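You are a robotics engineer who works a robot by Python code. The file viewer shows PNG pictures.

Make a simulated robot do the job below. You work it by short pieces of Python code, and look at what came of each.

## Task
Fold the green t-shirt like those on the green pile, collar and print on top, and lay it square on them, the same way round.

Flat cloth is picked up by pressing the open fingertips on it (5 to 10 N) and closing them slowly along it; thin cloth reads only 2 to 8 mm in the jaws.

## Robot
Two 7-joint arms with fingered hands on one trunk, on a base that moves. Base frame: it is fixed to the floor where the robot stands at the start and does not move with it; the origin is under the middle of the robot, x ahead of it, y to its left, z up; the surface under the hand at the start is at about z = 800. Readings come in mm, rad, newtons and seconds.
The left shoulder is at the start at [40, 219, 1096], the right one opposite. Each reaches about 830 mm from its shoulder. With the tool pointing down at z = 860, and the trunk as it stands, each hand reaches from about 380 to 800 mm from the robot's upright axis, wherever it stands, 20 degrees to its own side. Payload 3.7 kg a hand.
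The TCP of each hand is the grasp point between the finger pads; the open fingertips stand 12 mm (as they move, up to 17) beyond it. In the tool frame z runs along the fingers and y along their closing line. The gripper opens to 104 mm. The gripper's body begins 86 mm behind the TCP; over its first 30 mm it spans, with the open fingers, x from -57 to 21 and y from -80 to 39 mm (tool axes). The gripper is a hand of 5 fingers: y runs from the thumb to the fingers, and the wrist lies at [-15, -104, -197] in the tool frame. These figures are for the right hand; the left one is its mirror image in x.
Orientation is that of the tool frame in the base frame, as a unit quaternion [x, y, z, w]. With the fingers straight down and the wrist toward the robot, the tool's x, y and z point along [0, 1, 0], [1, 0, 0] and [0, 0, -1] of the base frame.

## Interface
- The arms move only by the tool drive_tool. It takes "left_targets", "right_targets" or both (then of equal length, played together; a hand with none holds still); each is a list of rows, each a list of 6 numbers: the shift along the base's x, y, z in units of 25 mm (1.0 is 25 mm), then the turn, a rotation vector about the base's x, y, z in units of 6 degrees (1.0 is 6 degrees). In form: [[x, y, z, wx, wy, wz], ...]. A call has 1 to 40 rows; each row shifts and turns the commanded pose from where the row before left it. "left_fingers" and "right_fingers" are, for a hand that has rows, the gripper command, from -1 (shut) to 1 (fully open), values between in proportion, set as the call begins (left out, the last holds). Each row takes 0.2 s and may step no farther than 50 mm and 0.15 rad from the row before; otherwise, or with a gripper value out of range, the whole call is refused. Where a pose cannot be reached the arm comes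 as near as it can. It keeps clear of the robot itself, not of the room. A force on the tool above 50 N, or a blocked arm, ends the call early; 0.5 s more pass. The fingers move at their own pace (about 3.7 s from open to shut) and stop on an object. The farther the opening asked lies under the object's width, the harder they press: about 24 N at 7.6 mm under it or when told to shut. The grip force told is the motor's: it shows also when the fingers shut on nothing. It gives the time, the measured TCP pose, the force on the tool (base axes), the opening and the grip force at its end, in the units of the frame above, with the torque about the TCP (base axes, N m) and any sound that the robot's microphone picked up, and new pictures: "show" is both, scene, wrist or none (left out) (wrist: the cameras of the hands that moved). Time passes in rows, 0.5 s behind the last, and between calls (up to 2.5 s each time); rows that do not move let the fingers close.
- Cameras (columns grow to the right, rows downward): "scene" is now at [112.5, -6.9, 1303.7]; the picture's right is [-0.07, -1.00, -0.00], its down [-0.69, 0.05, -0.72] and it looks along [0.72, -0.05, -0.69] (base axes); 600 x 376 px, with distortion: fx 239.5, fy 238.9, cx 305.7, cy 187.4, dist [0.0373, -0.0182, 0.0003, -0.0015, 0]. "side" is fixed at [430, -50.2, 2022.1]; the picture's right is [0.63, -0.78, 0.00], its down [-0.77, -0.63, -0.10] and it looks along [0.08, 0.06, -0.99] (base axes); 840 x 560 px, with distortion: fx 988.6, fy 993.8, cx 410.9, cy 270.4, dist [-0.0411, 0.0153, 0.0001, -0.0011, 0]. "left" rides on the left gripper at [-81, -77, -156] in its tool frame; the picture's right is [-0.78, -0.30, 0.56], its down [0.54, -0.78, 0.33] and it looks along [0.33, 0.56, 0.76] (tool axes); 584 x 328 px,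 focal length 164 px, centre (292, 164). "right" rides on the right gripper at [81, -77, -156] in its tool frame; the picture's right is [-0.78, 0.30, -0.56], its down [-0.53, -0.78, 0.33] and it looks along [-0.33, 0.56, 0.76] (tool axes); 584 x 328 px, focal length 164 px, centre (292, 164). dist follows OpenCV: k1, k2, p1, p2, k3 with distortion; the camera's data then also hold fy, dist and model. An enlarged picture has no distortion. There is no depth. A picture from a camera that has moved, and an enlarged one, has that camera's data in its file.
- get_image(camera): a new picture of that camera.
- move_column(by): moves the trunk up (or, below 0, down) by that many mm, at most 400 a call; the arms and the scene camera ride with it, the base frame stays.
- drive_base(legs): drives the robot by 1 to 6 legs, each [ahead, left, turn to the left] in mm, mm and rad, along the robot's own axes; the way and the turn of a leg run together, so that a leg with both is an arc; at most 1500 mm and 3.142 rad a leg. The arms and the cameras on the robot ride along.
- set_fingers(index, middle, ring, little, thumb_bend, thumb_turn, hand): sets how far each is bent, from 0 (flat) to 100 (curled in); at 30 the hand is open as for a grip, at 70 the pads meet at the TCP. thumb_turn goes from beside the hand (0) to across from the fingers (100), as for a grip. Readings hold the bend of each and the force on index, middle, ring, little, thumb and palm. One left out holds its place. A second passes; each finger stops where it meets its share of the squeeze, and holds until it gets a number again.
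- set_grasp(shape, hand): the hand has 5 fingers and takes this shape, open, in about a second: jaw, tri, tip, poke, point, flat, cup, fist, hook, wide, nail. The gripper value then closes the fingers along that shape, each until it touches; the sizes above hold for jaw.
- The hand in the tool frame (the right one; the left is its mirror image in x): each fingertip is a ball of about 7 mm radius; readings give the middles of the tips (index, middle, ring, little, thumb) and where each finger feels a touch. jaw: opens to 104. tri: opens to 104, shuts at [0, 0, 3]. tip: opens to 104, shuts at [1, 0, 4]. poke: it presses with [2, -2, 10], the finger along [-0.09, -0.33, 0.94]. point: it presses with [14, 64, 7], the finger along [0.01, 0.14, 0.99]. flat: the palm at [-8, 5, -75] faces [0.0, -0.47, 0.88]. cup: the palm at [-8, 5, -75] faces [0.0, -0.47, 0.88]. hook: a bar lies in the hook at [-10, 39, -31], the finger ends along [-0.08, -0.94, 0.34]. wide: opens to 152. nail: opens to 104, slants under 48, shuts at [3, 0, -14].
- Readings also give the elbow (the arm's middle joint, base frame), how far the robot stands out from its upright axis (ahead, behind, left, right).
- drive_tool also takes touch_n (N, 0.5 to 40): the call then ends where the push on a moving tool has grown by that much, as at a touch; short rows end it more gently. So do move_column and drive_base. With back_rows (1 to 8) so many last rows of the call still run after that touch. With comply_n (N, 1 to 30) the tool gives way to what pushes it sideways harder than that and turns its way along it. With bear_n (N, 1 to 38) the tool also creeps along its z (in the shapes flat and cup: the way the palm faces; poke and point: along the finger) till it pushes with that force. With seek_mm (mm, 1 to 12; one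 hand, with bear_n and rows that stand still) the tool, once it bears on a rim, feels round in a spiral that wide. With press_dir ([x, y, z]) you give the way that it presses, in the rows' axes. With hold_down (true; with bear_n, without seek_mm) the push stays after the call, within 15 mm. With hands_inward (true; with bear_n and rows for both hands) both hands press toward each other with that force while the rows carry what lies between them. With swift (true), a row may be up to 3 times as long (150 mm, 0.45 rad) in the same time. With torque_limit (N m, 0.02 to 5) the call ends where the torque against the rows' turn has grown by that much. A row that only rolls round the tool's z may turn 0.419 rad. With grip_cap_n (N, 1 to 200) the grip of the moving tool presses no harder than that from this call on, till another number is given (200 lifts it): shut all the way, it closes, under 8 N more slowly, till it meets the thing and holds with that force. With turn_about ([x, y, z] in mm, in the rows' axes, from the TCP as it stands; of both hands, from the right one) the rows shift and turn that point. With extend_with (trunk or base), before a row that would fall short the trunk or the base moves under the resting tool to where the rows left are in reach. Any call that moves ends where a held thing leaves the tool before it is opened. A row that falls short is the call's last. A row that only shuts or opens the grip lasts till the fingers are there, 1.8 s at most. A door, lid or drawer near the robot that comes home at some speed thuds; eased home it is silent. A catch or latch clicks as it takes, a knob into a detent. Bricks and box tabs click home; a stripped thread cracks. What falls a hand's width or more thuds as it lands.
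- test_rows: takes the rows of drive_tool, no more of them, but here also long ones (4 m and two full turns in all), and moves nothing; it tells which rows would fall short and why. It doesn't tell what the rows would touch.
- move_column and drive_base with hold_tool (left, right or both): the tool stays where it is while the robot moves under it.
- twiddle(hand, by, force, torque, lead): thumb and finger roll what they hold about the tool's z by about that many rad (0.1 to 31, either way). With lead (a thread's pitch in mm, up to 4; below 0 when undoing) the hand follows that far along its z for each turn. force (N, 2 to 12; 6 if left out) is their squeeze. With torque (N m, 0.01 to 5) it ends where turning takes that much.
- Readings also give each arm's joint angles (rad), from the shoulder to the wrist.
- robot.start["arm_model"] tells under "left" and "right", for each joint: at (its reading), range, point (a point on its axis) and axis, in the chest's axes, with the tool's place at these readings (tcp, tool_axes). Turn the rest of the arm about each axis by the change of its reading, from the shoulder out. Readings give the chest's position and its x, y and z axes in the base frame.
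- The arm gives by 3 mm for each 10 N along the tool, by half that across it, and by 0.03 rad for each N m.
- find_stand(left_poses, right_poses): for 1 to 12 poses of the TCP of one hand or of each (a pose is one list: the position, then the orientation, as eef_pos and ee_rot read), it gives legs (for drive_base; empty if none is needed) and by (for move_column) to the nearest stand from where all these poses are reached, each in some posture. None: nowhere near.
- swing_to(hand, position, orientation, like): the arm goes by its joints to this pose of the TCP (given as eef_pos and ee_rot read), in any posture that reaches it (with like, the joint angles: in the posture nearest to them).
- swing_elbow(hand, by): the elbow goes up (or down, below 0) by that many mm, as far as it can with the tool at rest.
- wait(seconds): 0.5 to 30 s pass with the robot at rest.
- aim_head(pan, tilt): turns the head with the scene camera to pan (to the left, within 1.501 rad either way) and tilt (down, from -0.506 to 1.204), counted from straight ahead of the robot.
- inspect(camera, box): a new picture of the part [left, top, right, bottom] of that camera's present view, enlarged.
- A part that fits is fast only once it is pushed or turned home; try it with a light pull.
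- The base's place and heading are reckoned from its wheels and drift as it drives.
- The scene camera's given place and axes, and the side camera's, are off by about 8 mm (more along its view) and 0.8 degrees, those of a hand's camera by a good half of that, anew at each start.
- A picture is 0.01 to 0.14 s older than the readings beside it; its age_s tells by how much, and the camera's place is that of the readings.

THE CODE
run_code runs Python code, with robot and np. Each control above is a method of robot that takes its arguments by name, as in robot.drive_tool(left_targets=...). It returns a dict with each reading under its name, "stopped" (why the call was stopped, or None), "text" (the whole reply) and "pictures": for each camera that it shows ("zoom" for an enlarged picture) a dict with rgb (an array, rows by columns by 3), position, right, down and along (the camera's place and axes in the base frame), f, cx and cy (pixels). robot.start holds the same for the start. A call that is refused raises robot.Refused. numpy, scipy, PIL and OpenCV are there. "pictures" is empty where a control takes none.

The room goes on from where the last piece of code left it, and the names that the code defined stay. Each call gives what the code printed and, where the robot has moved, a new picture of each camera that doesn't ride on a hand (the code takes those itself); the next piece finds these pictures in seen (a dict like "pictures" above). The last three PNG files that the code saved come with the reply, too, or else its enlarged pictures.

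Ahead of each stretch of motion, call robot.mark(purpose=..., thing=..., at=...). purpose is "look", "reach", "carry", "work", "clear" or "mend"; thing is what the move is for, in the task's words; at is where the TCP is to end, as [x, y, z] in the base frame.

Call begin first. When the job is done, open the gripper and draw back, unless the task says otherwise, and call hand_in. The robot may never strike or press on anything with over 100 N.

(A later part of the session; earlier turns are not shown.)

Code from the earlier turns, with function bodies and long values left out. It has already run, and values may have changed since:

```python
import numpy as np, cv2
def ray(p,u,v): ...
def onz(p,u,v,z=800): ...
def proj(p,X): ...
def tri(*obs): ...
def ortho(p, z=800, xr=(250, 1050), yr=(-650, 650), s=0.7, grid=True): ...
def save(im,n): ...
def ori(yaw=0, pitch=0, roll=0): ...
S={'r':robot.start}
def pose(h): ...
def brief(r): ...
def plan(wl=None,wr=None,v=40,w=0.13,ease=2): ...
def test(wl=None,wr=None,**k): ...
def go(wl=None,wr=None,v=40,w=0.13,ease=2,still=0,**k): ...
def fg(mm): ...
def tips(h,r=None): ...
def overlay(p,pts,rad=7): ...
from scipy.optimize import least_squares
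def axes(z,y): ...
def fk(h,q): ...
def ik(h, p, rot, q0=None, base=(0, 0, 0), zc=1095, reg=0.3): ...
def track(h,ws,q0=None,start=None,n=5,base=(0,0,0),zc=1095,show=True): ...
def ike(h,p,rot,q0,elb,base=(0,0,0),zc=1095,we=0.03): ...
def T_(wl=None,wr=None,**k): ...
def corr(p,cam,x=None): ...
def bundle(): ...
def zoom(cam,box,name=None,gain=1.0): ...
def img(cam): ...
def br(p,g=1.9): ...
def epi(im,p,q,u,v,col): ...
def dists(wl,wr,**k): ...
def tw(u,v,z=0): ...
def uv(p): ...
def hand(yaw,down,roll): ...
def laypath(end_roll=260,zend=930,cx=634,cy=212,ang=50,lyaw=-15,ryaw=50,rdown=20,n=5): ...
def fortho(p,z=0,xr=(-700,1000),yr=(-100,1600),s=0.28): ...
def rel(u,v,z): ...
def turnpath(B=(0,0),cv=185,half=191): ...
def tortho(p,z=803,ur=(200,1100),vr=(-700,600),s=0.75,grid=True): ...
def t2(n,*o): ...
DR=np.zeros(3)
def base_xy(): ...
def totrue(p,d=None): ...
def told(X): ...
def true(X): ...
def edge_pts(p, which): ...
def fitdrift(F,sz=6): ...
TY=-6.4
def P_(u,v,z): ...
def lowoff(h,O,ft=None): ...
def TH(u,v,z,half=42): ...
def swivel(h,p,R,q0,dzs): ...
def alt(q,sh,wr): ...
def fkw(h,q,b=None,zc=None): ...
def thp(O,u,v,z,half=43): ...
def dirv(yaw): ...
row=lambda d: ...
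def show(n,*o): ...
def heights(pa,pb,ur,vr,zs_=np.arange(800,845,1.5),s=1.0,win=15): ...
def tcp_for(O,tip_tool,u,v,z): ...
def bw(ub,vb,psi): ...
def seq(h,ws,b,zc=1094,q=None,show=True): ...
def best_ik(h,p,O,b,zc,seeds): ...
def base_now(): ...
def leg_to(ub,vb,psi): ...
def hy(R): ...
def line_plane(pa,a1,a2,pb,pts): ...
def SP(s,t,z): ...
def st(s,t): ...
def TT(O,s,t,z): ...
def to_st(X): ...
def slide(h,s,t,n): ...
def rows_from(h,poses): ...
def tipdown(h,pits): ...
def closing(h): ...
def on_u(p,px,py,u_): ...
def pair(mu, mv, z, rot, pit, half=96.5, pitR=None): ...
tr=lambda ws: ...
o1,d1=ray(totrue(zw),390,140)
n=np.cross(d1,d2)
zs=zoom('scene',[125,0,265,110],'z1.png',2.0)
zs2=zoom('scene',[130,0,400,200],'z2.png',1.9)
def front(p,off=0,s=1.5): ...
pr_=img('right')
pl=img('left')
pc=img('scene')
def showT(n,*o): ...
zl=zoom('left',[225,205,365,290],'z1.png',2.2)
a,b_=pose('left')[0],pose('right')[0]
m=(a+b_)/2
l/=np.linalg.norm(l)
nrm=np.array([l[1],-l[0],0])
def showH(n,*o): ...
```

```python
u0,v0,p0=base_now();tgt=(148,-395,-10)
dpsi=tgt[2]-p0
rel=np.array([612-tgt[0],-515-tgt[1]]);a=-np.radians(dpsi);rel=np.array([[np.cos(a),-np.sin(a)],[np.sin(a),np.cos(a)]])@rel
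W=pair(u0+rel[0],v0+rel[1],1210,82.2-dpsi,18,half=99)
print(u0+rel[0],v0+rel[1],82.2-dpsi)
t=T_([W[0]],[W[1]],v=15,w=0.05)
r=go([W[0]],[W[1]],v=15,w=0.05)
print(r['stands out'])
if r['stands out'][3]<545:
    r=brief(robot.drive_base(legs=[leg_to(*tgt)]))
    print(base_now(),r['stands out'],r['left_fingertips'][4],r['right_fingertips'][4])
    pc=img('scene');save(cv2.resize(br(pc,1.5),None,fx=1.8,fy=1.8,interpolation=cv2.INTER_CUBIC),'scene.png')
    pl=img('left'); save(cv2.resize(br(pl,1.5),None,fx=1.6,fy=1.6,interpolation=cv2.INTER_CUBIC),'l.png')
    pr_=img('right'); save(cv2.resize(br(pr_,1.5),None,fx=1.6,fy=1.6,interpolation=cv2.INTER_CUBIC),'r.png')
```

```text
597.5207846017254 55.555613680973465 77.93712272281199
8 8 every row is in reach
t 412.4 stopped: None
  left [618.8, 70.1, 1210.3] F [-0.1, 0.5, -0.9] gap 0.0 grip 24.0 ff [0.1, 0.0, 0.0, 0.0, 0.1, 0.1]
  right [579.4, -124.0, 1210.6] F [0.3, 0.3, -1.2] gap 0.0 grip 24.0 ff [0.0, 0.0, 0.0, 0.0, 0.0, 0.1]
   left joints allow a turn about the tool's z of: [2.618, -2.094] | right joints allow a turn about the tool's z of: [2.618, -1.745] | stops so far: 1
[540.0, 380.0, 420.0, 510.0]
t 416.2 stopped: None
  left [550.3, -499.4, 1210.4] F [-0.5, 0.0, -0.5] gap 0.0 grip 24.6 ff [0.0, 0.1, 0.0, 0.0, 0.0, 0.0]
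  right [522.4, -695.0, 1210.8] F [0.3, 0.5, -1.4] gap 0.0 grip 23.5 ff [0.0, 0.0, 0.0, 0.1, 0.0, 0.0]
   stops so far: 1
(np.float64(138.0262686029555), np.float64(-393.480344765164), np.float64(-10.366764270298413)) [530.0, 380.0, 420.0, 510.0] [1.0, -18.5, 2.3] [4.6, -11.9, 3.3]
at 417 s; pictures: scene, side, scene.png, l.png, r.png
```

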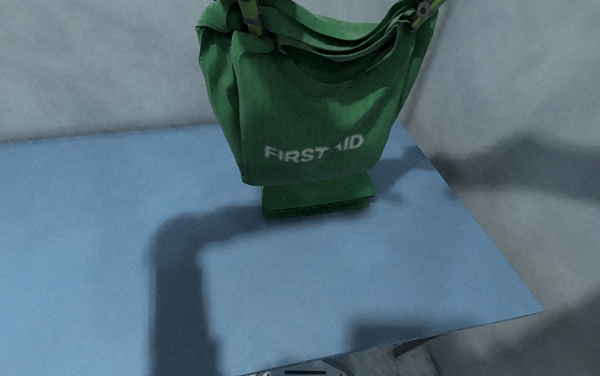

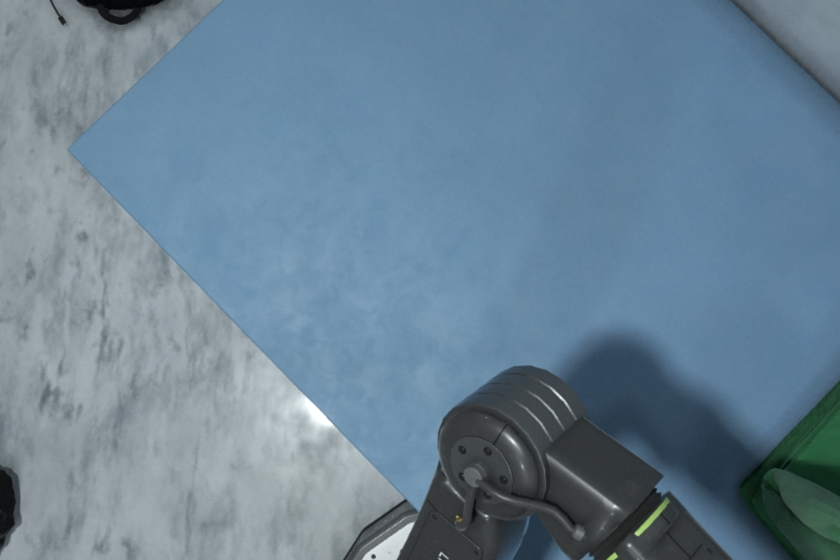

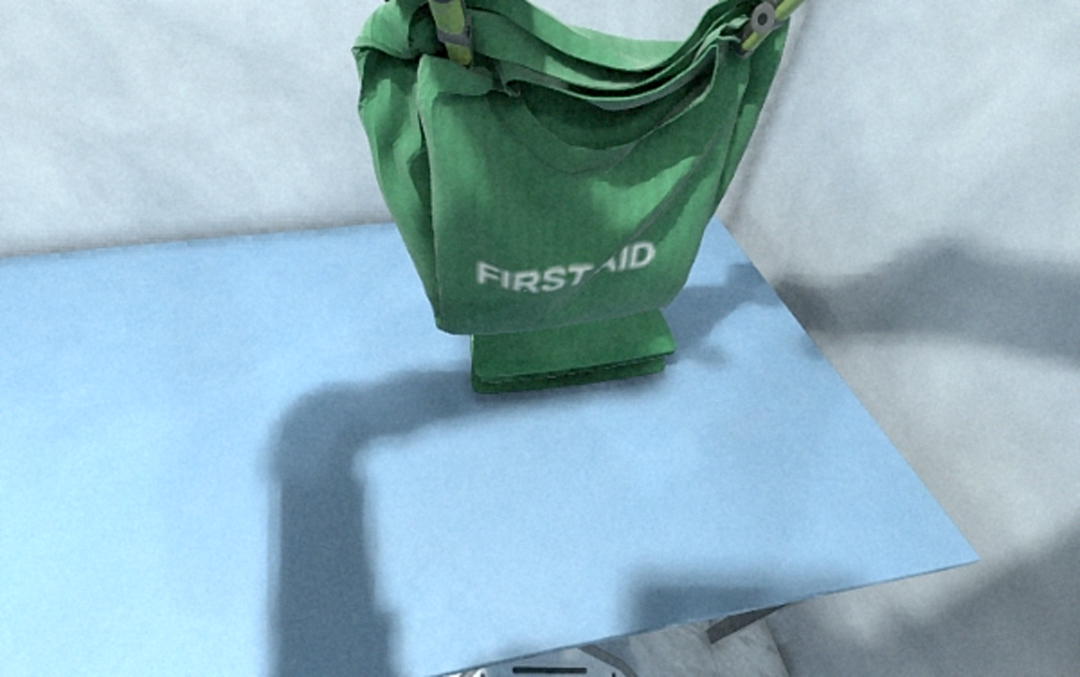

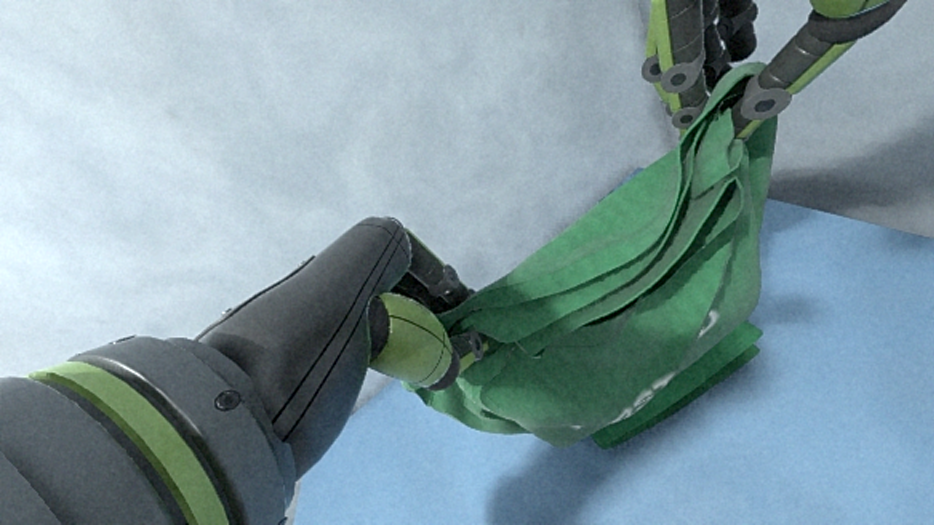

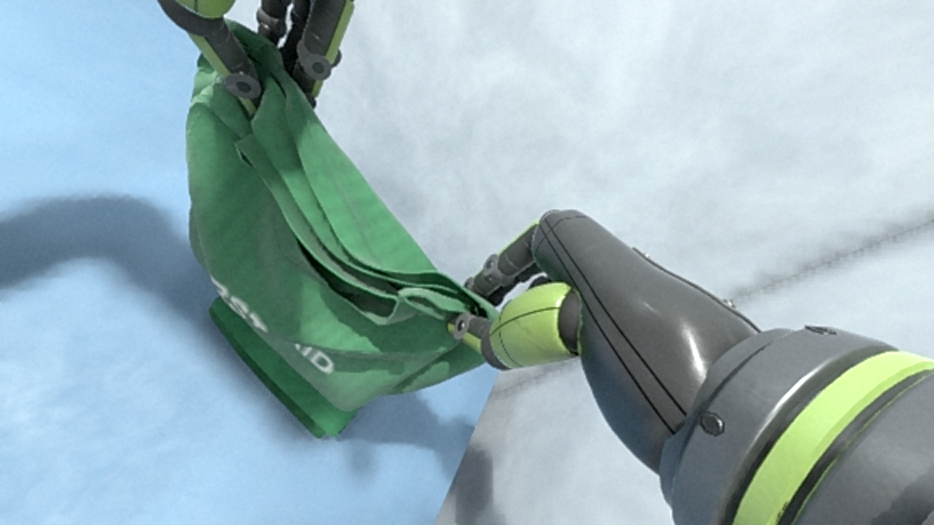

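```python
zs=zoom('scene',[232,150,392,235],'z1.png',2.2)
zl=zoom('left',[320,170,500,295],'z2.png',2.0)
zr=zoom('right',[105,145,255,285],'z3.png',2.0)
```

```text
at 417 s; pictures: z1.png, z2.png, z3.png
```

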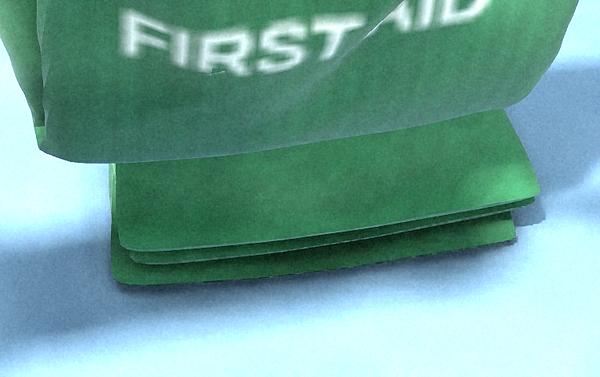

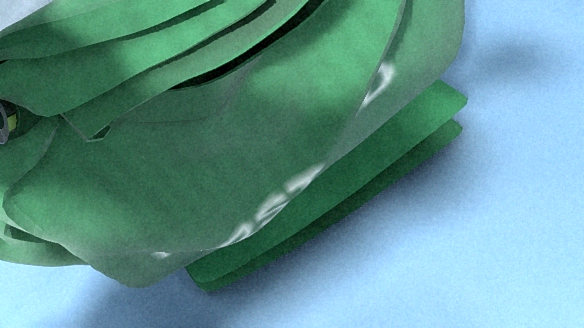

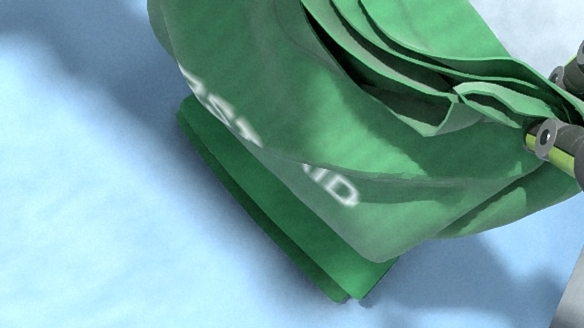

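```python
zd=zoom('side',[715,420,840,560],'z1.png',2.0)
zt=zoom('scene',[480,270,580,335],'z2.png',1.4)
```

```text
at 417 s; pictures: z1.png, z2.png
```

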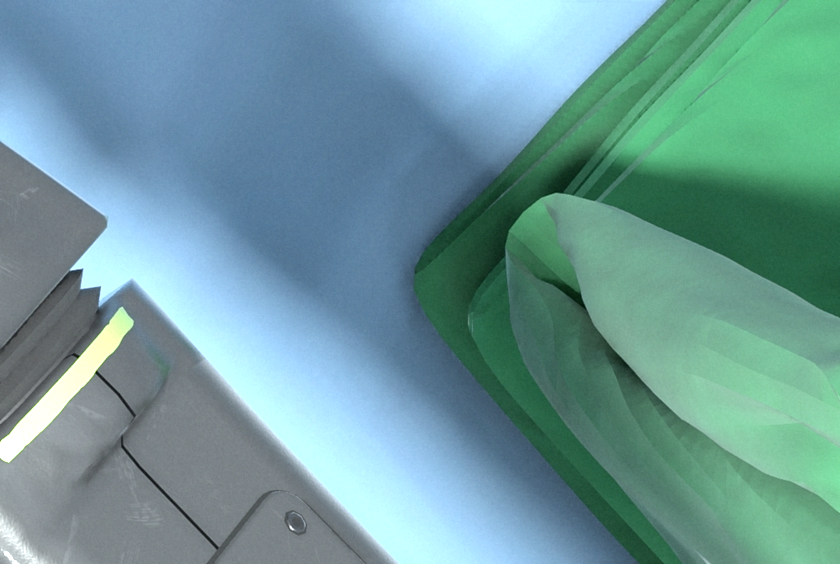

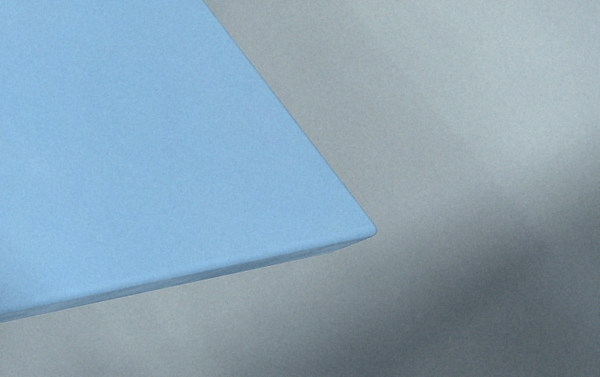

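```python
def ev(d):
    P=totrue(pc,d);Z=totrue(zt,d);Q=totrue(zs,d)
    e=[uv(onz(Z,376,230,802)),uv(onz(Z,0,309,802)),uv(onz(P,430/1.8,676/1.8,802)),uv(onz(Z,205,0,802)),uv(onz(P,0,260/1.8,802)),uv(onz(P,390/1.8,224/1.8,802))]
    c=uv(onz(Q,113,279,810))-uv(onz(zd,415,283,810))
    return e,c
e,c=ev(DR);print(np.round(e),c)
def res(d):
    e,c=ev(d);return np.r_[(e[0][0]-312)/3,(e[1][0]-312)/3,(e[2][0]-312)/3,(e[4][0]-e[5][0])/6,c[:2]/3]
s=least_squares(res,DR.copy());DR[:]=s.x;print(DR);e,c=ev(DR);print(np.round(e),c,base_now())
Ts,Tl,Tr=totrue(zs),totrue(zl),totrue(zr)
show('pile top near-left',(Ts,122,245),(Tl,203,287),(Tr,177,112))
show('pile top near-left s',(Ts,122,245),(zd,470,320))
show('pile top near-right',(Ts,540,194),(Tl,467,102),(Tr,358,299))
show('pile bottom near-right',(Ts,515,239),(Tl,462,128),(Tr,342,304))
show('shirt bottom-left',(Ts,42,152),(zd,512,228))
show('shirt bottom-left',(Ts,48,156),(Tl,133,286))
show('shirt bottom-right',(Ts,515,104),(Tr,380,262),(Tl,458,58))
print(uv(true(pose('left')[0])),uv(true(pose('right')[0])))
```

```text
[[ 303. -879.  802.]
 [ 304. -743.  802.]
 [ 304. -323.  802.]
 [ 381. -881.  802.]
 [1041.  442.  802.]
 [1040. -235.  802.]] [-10.84  -1.73   0.  ]
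[5.93 7.78 1.14]
[[ 312. -877.  802.]
 [ 313. -741.  802.]
 [ 313. -321.  802.]
 [ 390. -879.  802.]
 [1050.  444.  802.]
 [1049. -234.  802.]] [-1.77 -0.    0.  ] (np.float64(147.0946305490452), np.float64(-391.5632887199817), np.float64(-10.389707638725879))
pile top near-left [ 601.4 -384.8  848.5] [3.5 4.4 5.4]
pile top near-left s [ 610.4 -382.   841.6] [0.5 0.5]
pile top near-right [ 605.6 -651.8  841.8] [2.3 3.5 3. ]
pile bottom near-right [ 606.8 -647.3  792.4] [0.8 4.2 3.4]
shirt bottom-left [ 625.2 -347.9  917.5] [0.1 0.1]
shirt bottom-left [ 598.7 -353.8  941.5] [1.7 1.7]
shirt bottom-right [ 609.9 -632.7  925.3] [10.4  4.5 11.3]
[ 608.17 -417.35 1210.4 ] [ 606.19 -614.92 1210.8 ]
at 417 s; pictures: none, as the robot has not moved
```

```python
r=brief(robot.drive_base(legs=[leg_to(151,-428,-3)],hold_tool='both'))
print(base_now(),r['stands out'],r['left_joint angles'],r['right_joint angles'])
pc=img('scene');zs=zoom('scene',[250,150,410,240],'z1.png',2.2)
zd=zoom('side',[715,420,840,560],'z2.png',2.0)
save(cv2.resize(br(pc,1.5),None,fx=1.8,fy=1.8,interpolation=cv2.INTER_CUBIC),'scene.png')
```

```text
t 418.6 stopped: None
  left [551.0, -498.4, 1209.5] F [-0.4, 0.5, -0.6] gap 0.0 grip 24.2 ff [0.0, 0.1, 0.0, 0.0, 0.1, 0.0]
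  right [523.6, -694.2, 1209.6] F [0.3, 0.6, -1.2] gap 0.0 grip 24.1 ff [0.0, 0.0, 0.0, 0.0, 0.0, 0.0]
   stops so far: 1
(np.float64(149.34102364042513), np.float64(-427.73833147156665), np.float64(-2.769368963485931)) [500.0, 380.0, 420.0, 530.0] [2.33, 0.52, -1.513, 1.843, 1.436, -1.435, 1.208] [2.332, 0.944, -1.574, 1.864, 1.688, -1.19, 0.597]
at 419 s; pictures: scene, side, z1.png, z2.png, scene.png
```

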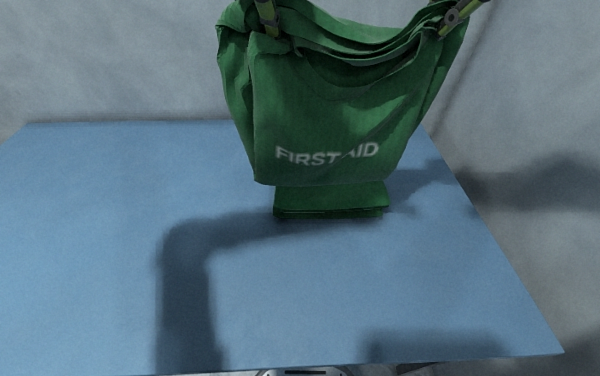

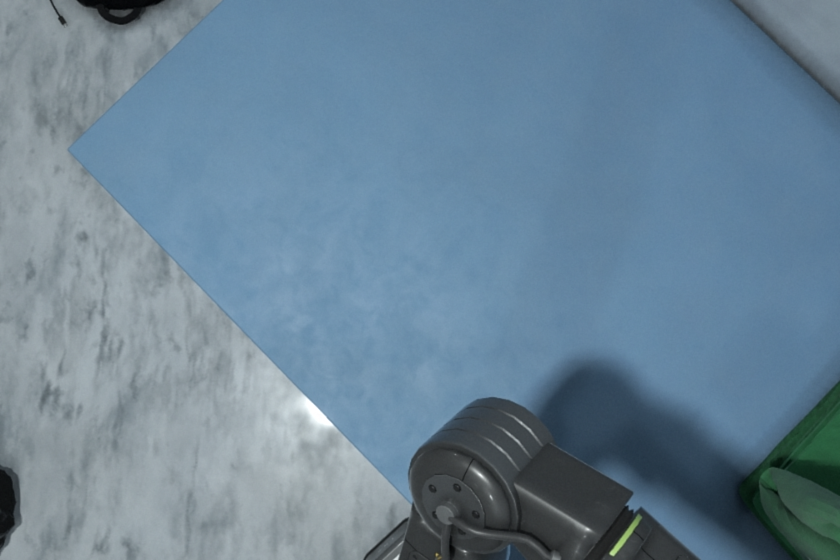

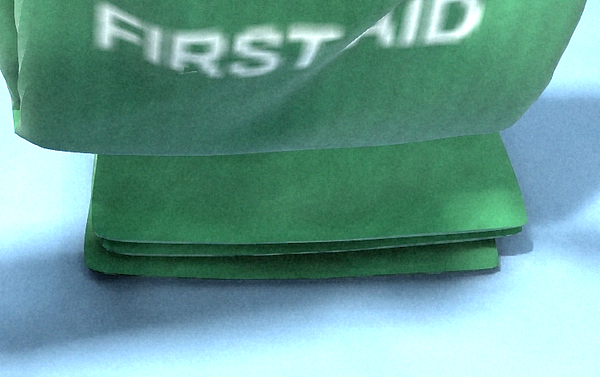

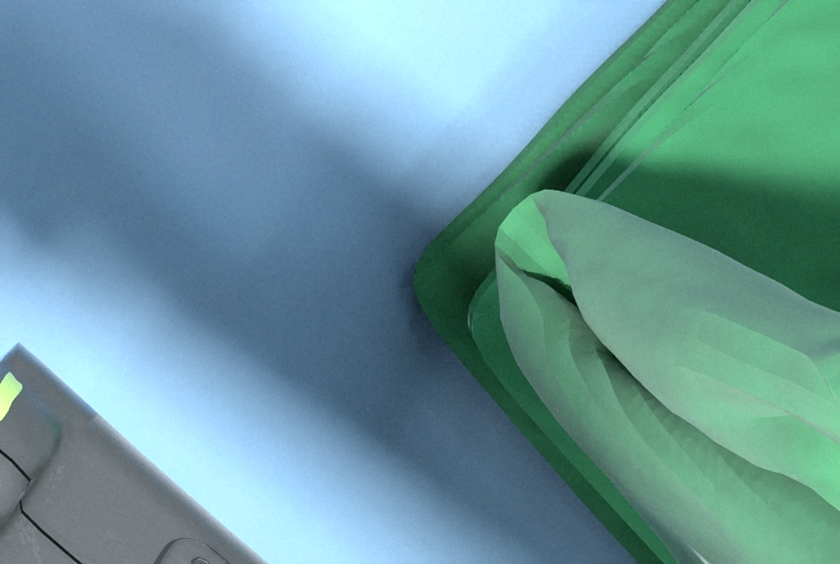

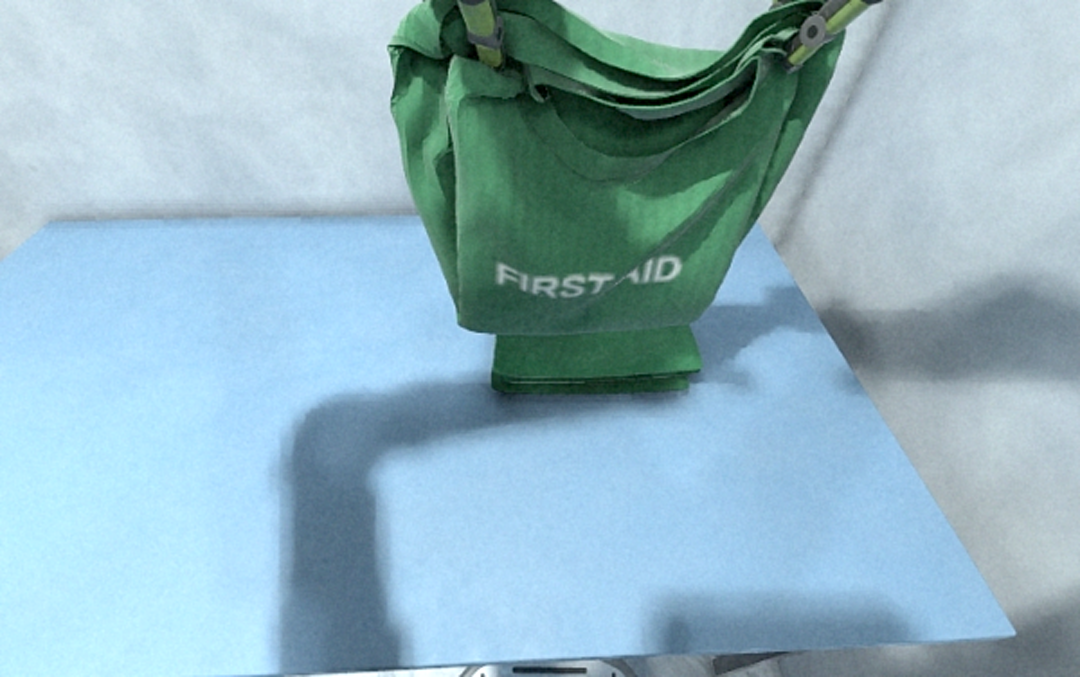

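```python
def ev2(d):
    P=totrue(pc,d);Q=totrue(zs,d)
    e=[uv(onz(P,1015/1.8,634/1.8,802)),uv(onz(P,760/1.8,647/1.8,802)),uv(onz(P,100/1.8,674/1.8,802)),uv(onz(P,50/1.8,222/1.8,802)),uv(onz(P,410/1.8,216/1.8,802))]
    c=uv(onz(Q,86,266,810))-uv(onz(zd,415,283,810))
    return e,c
e,c=ev2(DR);print(np.round(e),c)
s=least_squares(lambda d:(lambda e,c:np.r_[(e[0][0]-312)/3,(e[1][0]-312)/3,(e[2][0]-312)/3,(e[0][1]+878)/4,c[:2]/3])(*ev2(d)),DR.copy());DR[:]=s.x;print(DR,base_now())
P=totrue(pc)
for px in [(783/1.8,243/1.8),(850/1.8,118/1.8),(910/1.8,3/1.8)]:
    ob,db=ray(P,*px);print('wall corner',uv(ob+((o1-ob)@n)/(db@n)*db).round())
print('elbow',uv(true(S['r']['right_elbow'])),uv(true(pose('left')[0])),uv(true(pose('right')[0])))
def lay(mu,mv,z,yl,yr,pit,half=100): return (P_(mu,mv+half,z),ori(TY+yl,pit)),(P_(mu,mv-half,z),ori(TY+yr,pit))
LW=[lay(592,-538,1185,-12,10,18),lay(590,-539,1156,-12,8,18),lay(650,-535,1112,-12,8,18),lay(730,-529,1045,-12,8,18),lay(810,-523,968,-12,8,20),lay(865,-520,912,-12,8,22),lay(886,-519,886,-12,8,22)]
t=T_([w[0] for w in LW],[w[1] for w in LW],v=20)
b=bw(*base_now())
seq('right',[(*uv(true(pose('right')[0])),pose('right')[1])]+tr([w[1] for w in LW]),b,show=False)
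q=np.array(S['r']['right_joint angles'])
for w in LW:
    q,e_,pts=ik('right',true(w[1][0]),w[1][1],q,b,1094);print(uv(pts[3]).round(),round(e_,1),q)
```

```text
[[ 312. -876.  802.]
 [ 313. -634.  802.]
 [ 318.  -44.  802.]
 [1056.  514.  802.]
 [1052. -187.  802.]] [-3.37 -1.51  0.  ]
[4.32 5.94 1.52] (np.float64(147.94753631616817), np.float64(-429.74985836512593), np.float64(-2.396914764203842))
wall corner [ 1084. -1012.   688.]
wall corner [ 1098. -1035.   958.]
wall corner [ 1107. -1048.  1132.]
elbow [ 313.23 -903.91 1233.7 ] [ 606.53 -415.35 1209.5 ] [ 606.36 -613.06 1209.6 ]
26 26 every row is in reach
[ 296. -912. 1228.] 0.0 [ 2.37  1.01 -1.63  2.02  1.52 -1.29  0.88]
[ 295. -918. 1219.] 0.0 [ 2.34  1.04 -1.66  2.11  1.44 -1.28  0.97]
[ 327. -906. 1208.] 0.0 [ 2.2   0.97 -1.73  2.01  1.28 -1.14  0.98]
[ 374. -881. 1186.] 0.0 [ 2.    0.84 -1.8   1.8   1.11 -0.95  0.99]
[ 422. -845. 1147.] 0.0 [ 1.79  0.68 -1.84  1.51  0.95 -0.73  1.02]
[ 452. -808. 1111.] 0.0 [ 1.64  0.54 -1.85  1.22  0.88 -0.56  1.01]
[ 463. -787. 1095.] 0.0 [ 1.59  0.46 -1.86  1.06  0.92 -0.48  0.96]
at 419 s; pictures: scene, side
```

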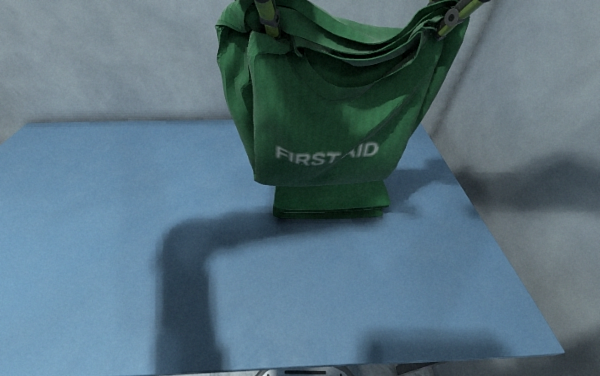

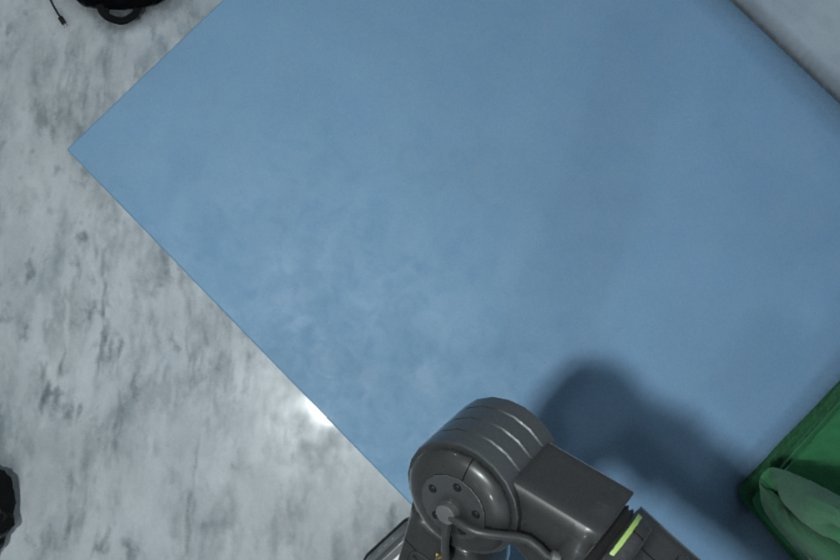

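```python
r=go([w[0] for w in LW[:2]],[w[1] for w in LW[:2]],v=9,w=0.05,ease=2)
zs=zoom('scene',[250,160,410,240],'z1.png',2.2)
W2=[lay(612,-538,1138,-12,8,18),lay(650,-535,1108,-12,8,18)]
r=go([w[0] for w in W2],[w[1] for w in W2],v=12,w=0.05,ease=2)
print(r['stands out'])
zs2=zoom('scene',[250,160,410,240],'z2.png',2.2)
zd=zoom('side',[715,420,840,560],'z3.png',2.0)
```

```text
t 421.4 stopped: None
  left [530.6, -520.6, 1156.1] F [-0.7, 0.1, -0.6] gap 0.0 grip 24.3 ff [0.0, 0.0, 0.0, 0.0, 0.0, 0.1]
  right [503.6, -718.9, 1156.1] F [0.1, 0.5, -1.1] gap 0.0 grip 24.1 ff [0.0, 0.0, 0.1, 0.0, 0.0, 0.0]
   left joints allow a turn about the tool's z of: [3.665, -2.269] | right joints allow a turn about the tool's z of: [2.618, -3.491] | stops so far: 1
t 424.0 stopped: None
  left [591.8, -524.1, 1107.9] F [-0.7, -0.5, -0.1] gap 0.0 grip 24.2 ff [0.0, 0.0, 0.0, 0.1, 0.0, 0.1]
  right [563.9, -721.4, 1107.9] F [-0.1, 0.6, -0.5] gap 0.0 grip 24.2 ff [0.0, 0.0, 0.0, 0.0, 0.0, 0.1]
   left joints allow a turn about the tool's z of: [3.491, -2.443] | right joints allow a turn about the tool's z of: [2.618, -3.316] | stops so far: 1
[550.0, 380.0, 400.0, 540.0]
at 425 s; pictures: scene, side, z1.png, z2.png, z3.png
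```

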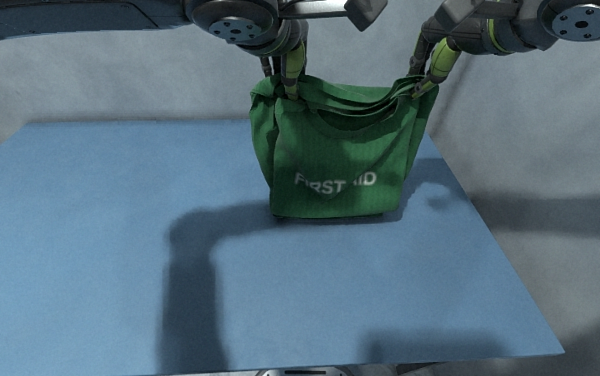

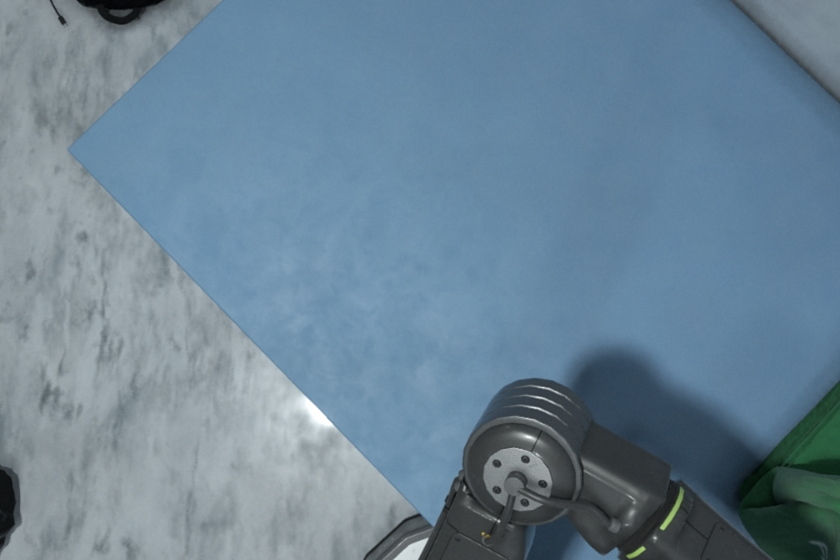

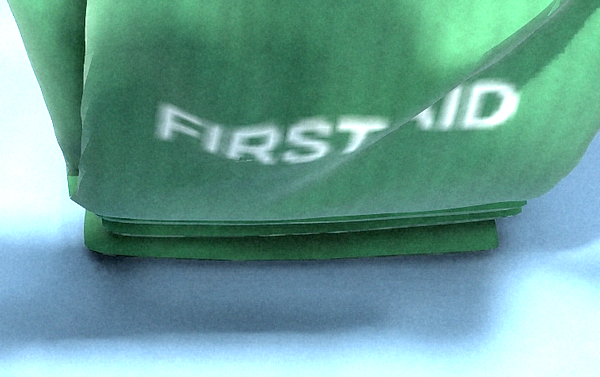

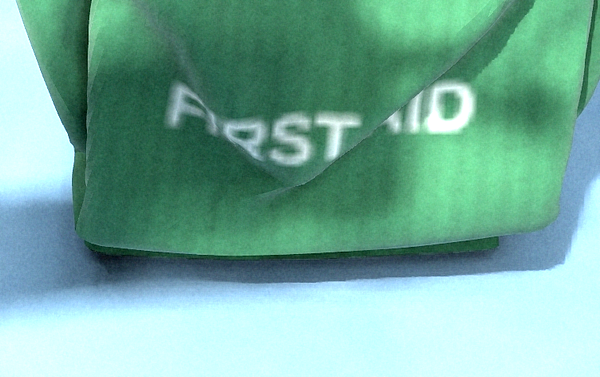

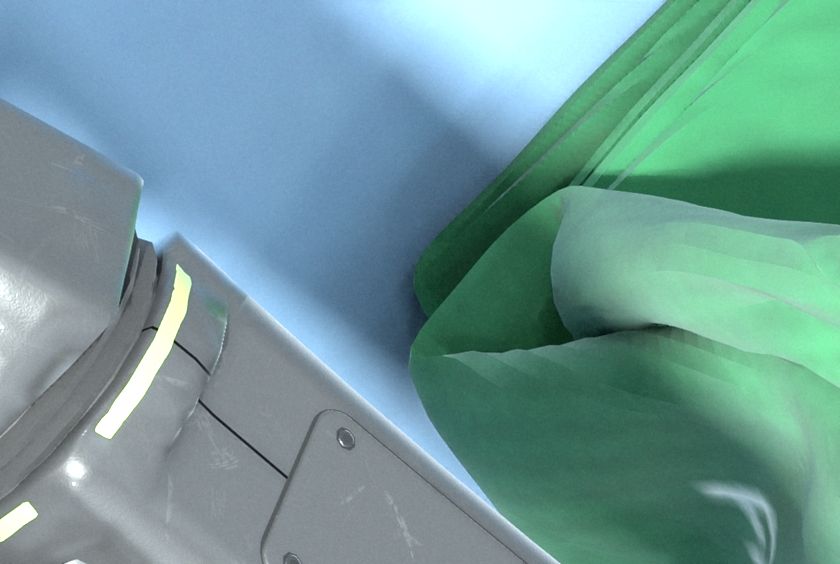

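```python
Ts=totrue(zs2)
show('fold left',(Ts,77,234),(zd,411,358))
show('hem half foot left',(Ts,76,150),(zd,570,187))
for z_ in (850,860,870): print(z_,[uv(onz(Ts,*px,z_)).round() for px in [(77,236),(300,254),(553,225)]])
Tp=totrue(zs)
print('pile top edge',[uv(onz(Tp,*px,848)).round() for px in [(103,216),(300,222),(526,203)]])
zl=zoom('left',[320,170,560,328],'z2.png',2.0)
zr=zoom('right',[80,145,280,328],'z3.png',2.0)
```

```text
fold left [ 588.2 -373.8  848.7] [1.2 1.2]
hem half foot left [ 655.8 -370.3  850.5] [2.7 2.7]
850 [array([ 585., -373.,  850.]), array([ 567., -505.,  850.]), array([ 583., -660.,  850.])]
860 [array([ 577., -375.,  860.]), array([ 560., -504.,  860.]), array([ 575., -655.,  860.])]
870 [array([ 570., -376.,  870.]), array([ 553., -502.,  870.]), array([ 568., -650.,  870.])]
pile top edge [array([ 601., -388.,  848.]), array([ 592., -508.,  848.]), array([ 602., -650.,  848.])]
at 425 s; pictures: z2.png, z3.png
```

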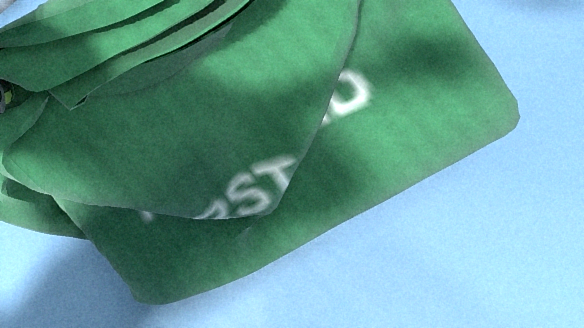

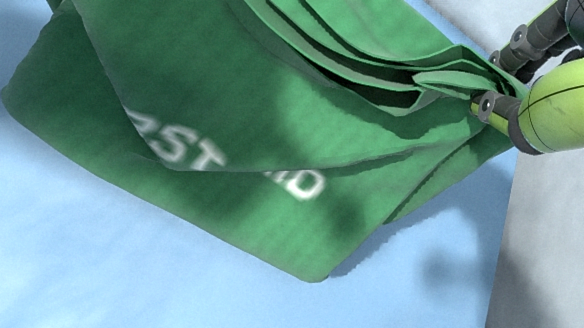

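```python
W2=[lay(675,-536,1128,-12,8,18,102),lay(700,-535,1139,-12,8,18,103)]
r=go([w[0] for w in W2],[w[1] for w in W2],v=10,w=0.05,ease=1)
zs=zoom('scene',[250,160,410,240],'z1.png',2.2);Ts=totrue(zs)
print(r['left_fingertips'][4],r['right_fingertips'][4],r['left_force'],r['right_force'])
zd=zoom('side',[715,420,840,560],'z3.png',2.0)
```

```text
t 426.3 stopped: None
  left [641.7, -527.8, 1138.8] F [-0.5, -0.5, -0.9] gap 0.0 grip 24.3 ff [0.1, 0.1, 0.1, 0.0, 0.0, 0.0]
  right [612.4, -731.4, 1138.4] F [0.1, 1.0, -0.9] gap 0.0 grip 23.7 ff [0.1, 0.0, 0.0, 0.0, 0.1, 0.1]
   left joints allow a turn about the tool's z of: [2.269, -1.92] | right joints allow a turn about the tool's z of: [2.618, -2.094] | stops so far: 1
[2.3, -18.5, 1.4] [4.3, -12.4, 2.8] [-0.5, -0.5, -0.9] [0.1, 1.0, -0.9]
at 427 s; pictures: scene, side, z1.png, z3.png
```

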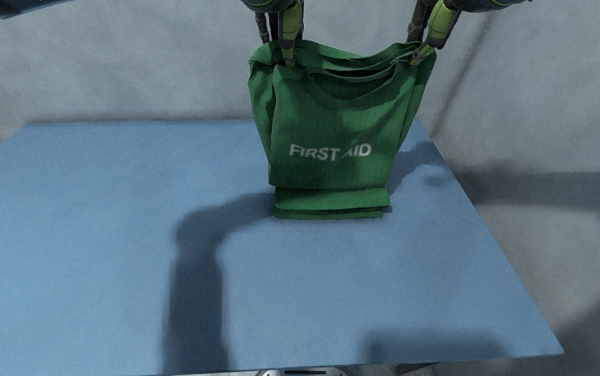

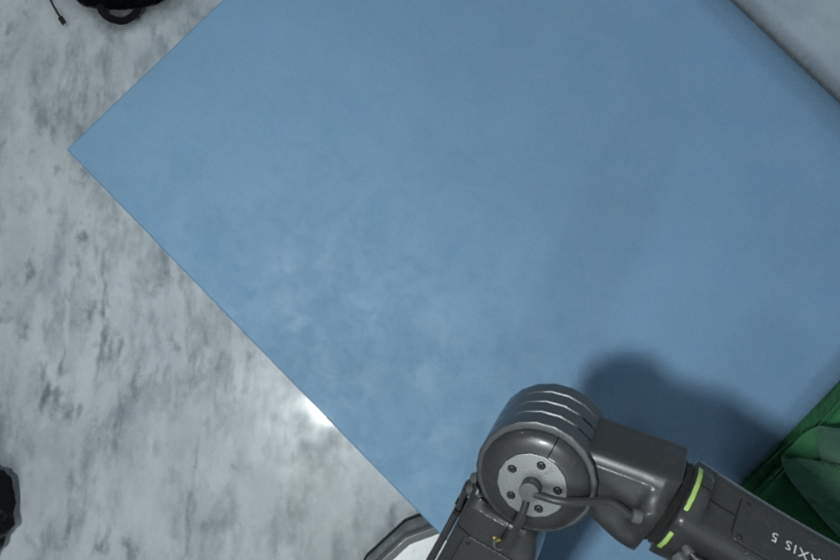

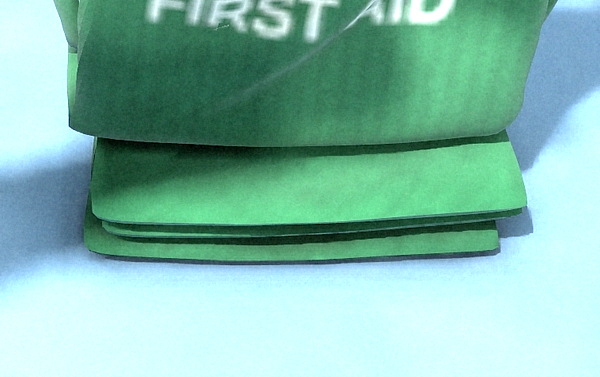

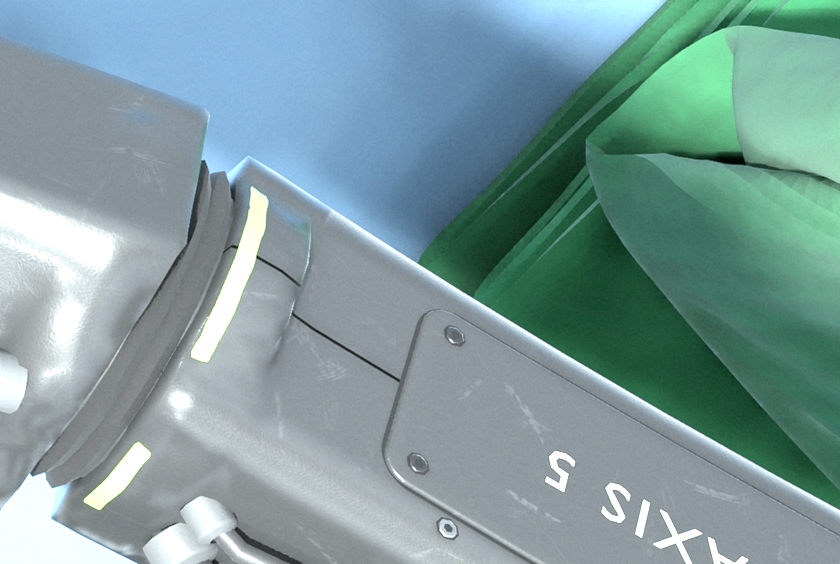

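```python
show('fold left',(Ts,72,126),(zd,589,148))
robot.mark(purpose='mend',thing='folded green t-shirt: its fold slid too far onto the pile',at=P_(605,-436,1156).tolist())
W2=[lay(692,-536,1160,-12,8,18,103),lay(645,-538,1170,-12,8,18,103),lay(605,-539,1164,-12,8,18,103)]
r=go([w[0] for w in W2],[w[1] for w in W2],v=12,w=0.05,ease=3,still=3)
zs=zoom('scene',[250,160,410,240],'z1.png',2.2)
robot.mark(purpose='carry',thing='folded green t-shirt, onto the green pile',at=P_(886,-416,886).tolist())
W2=[lay(605,-539,1154,-12,8,18,103),lay(627,-538,1136,-12,8,18,103),lay(665,-535,1106,-12,8,18,103)]
r=go([w[0] for w in W2],[w[1] for w in W2],v=12,w=0.05,ease=2)
zs2=zoom('scene',[250,160,410,240],'z2.png',2.2)
zd=zoom('side',[715,420,840,560],'z3.png',2.0)
```

```text
fold left [ 667.7 -365.8  859.6] [0.1 0.1]
t 430.7 stopped: None
  left [546.4, -518.4, 1164.5] F [-0.4, -0.6, -0.7] gap 0.0 grip 23.8 ff [0.1, 0.0, 0.0, 0.1, 0.0, 0.0]
  right [518.6, -723.2, 1164.6] F [0.3, 1.0, -0.8] gap 0.0 grip 23.8 ff [0.0, 0.1, 0.0, 0.0, 0.0, 0.0]
   left joints allow a turn about the tool's z of: [2.967, -2.443] | right joints allow a turn about the tool's z of: [2.618, -3.316] | stops so far: 1
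t 433.4 stopped: None
  left [606.0, -522.5, 1105.6] F [-0.2, -0.4, -0.6] gap 0.0 grip 24.3 ff [0.0, 0.1, 0.0, 0.1, 0.0, 0.0]
  right [577.9, -726.9, 1105.6] F [0.0, 0.7, -0.8] gap 0.0 grip 23.6 ff [0.0, 0.0, 0.1, 0.0, 0.1, 0.0]
   left joints allow a turn about the tool's z of: [2.793, -2.443] | right joints allow a turn about the tool's z of: [2.793, -3.316] | stops so far: 1
at 434 s; pictures: scene, side, z1.png, z2.png, z3.png
```

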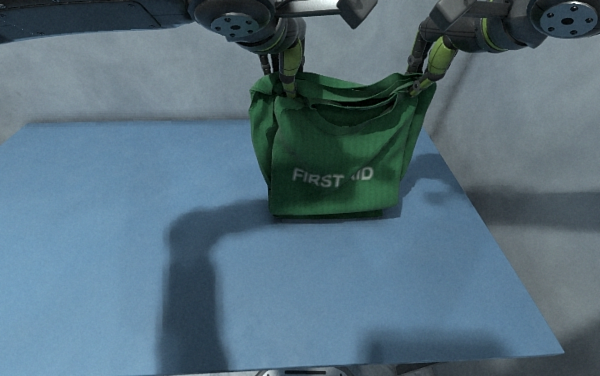

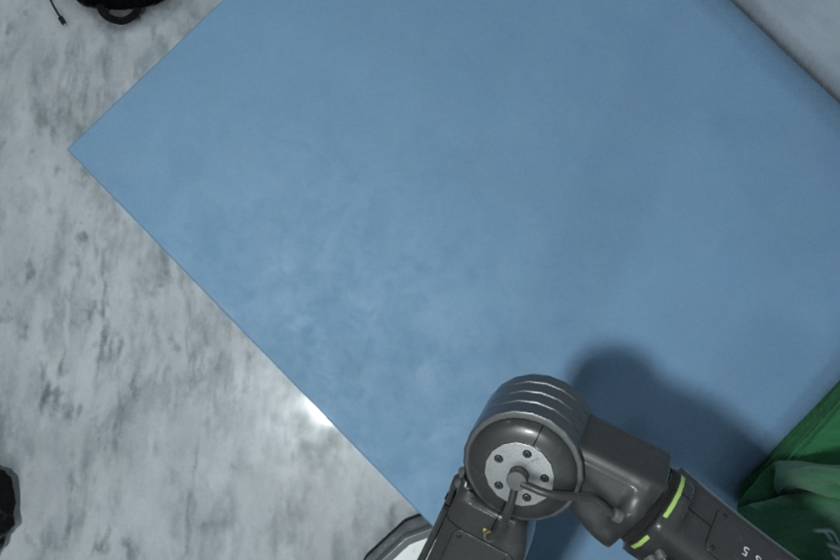

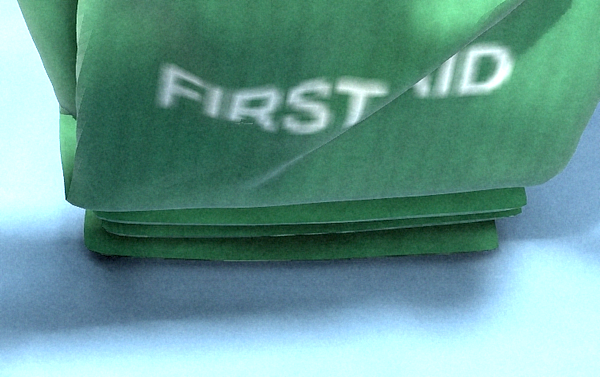

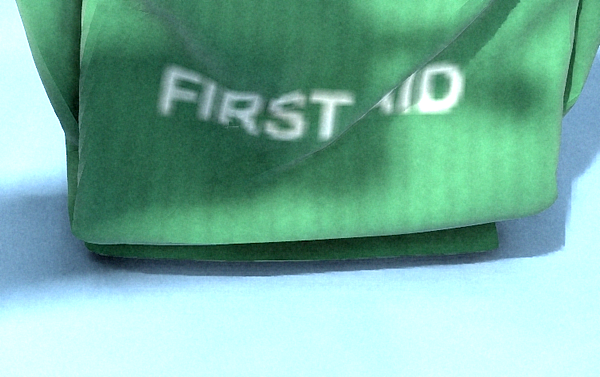

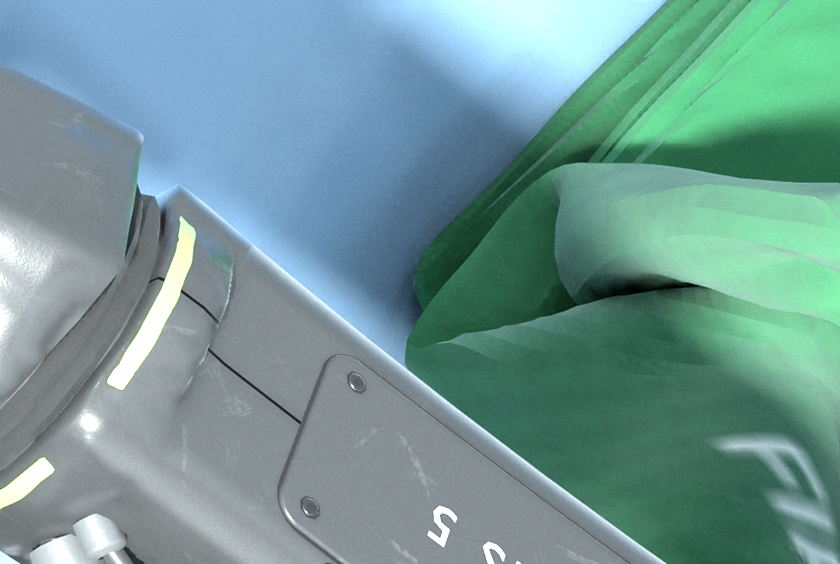

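```python
W2=[lay(730,-531,1046,-12,8,18,103),lay(800,-526,978,-12,8,19,103),lay(848,-522,925,-12,8,20,103),lay(866,-521,903,-12,8,20,103)]
t=T_([w[0] for w in W2],[w[1] for w in W2],v=16)
r=go([w[0] for w in W2],[w[1] for w in W2],v=16,w=0.05,ease=2)
zs=zoom('scene',[235,105,425,230],'z1.png',2.0)
save(cv2.resize(br(zs,1.9),None,fx=1.6,fy=1.6,interpolation=cv2.INTER_CUBIC),'z1.png')
pl=img('left'); save(cv2.resize(br(pl,1.6),None,fx=1.6,fy=1.6,interpolation=cv2.INTER_CUBIC),'l.png')
save(tortho(totrue(zs),872,(550,1000),(-720,-300),1.7),'o.png')
print(r['left_joint angles'],r['right_joint angles'])
```

```text
20 20 every row is in reach
t 438.2 stopped: None
  left [807.8, -536.7, 902.9] F [-1.4, -0.1, 0.1] gap 0.0 grip 23.9 ff [0.0, 0.0, 0.0, 0.0, 0.1, 0.1]
  right [779.6, -740.9, 903.1] F [-0.1, 1.0, -0.4] gap 0.0 grip 24.1 ff [0.0, 0.1, 0.0, 0.1, 0.0, 0.1]
   left joints allow a turn about the tool's z of: [0.349, -1.222] | right joints allow a turn about the tool's z of: [1.571, -0.175] | stops so far: 1
[1.662, 0.278, -1.878, 1.171, 0.808, -0.749, 1.257] [1.655, 0.534, -1.864, 1.199, 0.984, -0.532, 0.916]
at 439 s; pictures: scene, side, z1.png, l.png, o.png
```

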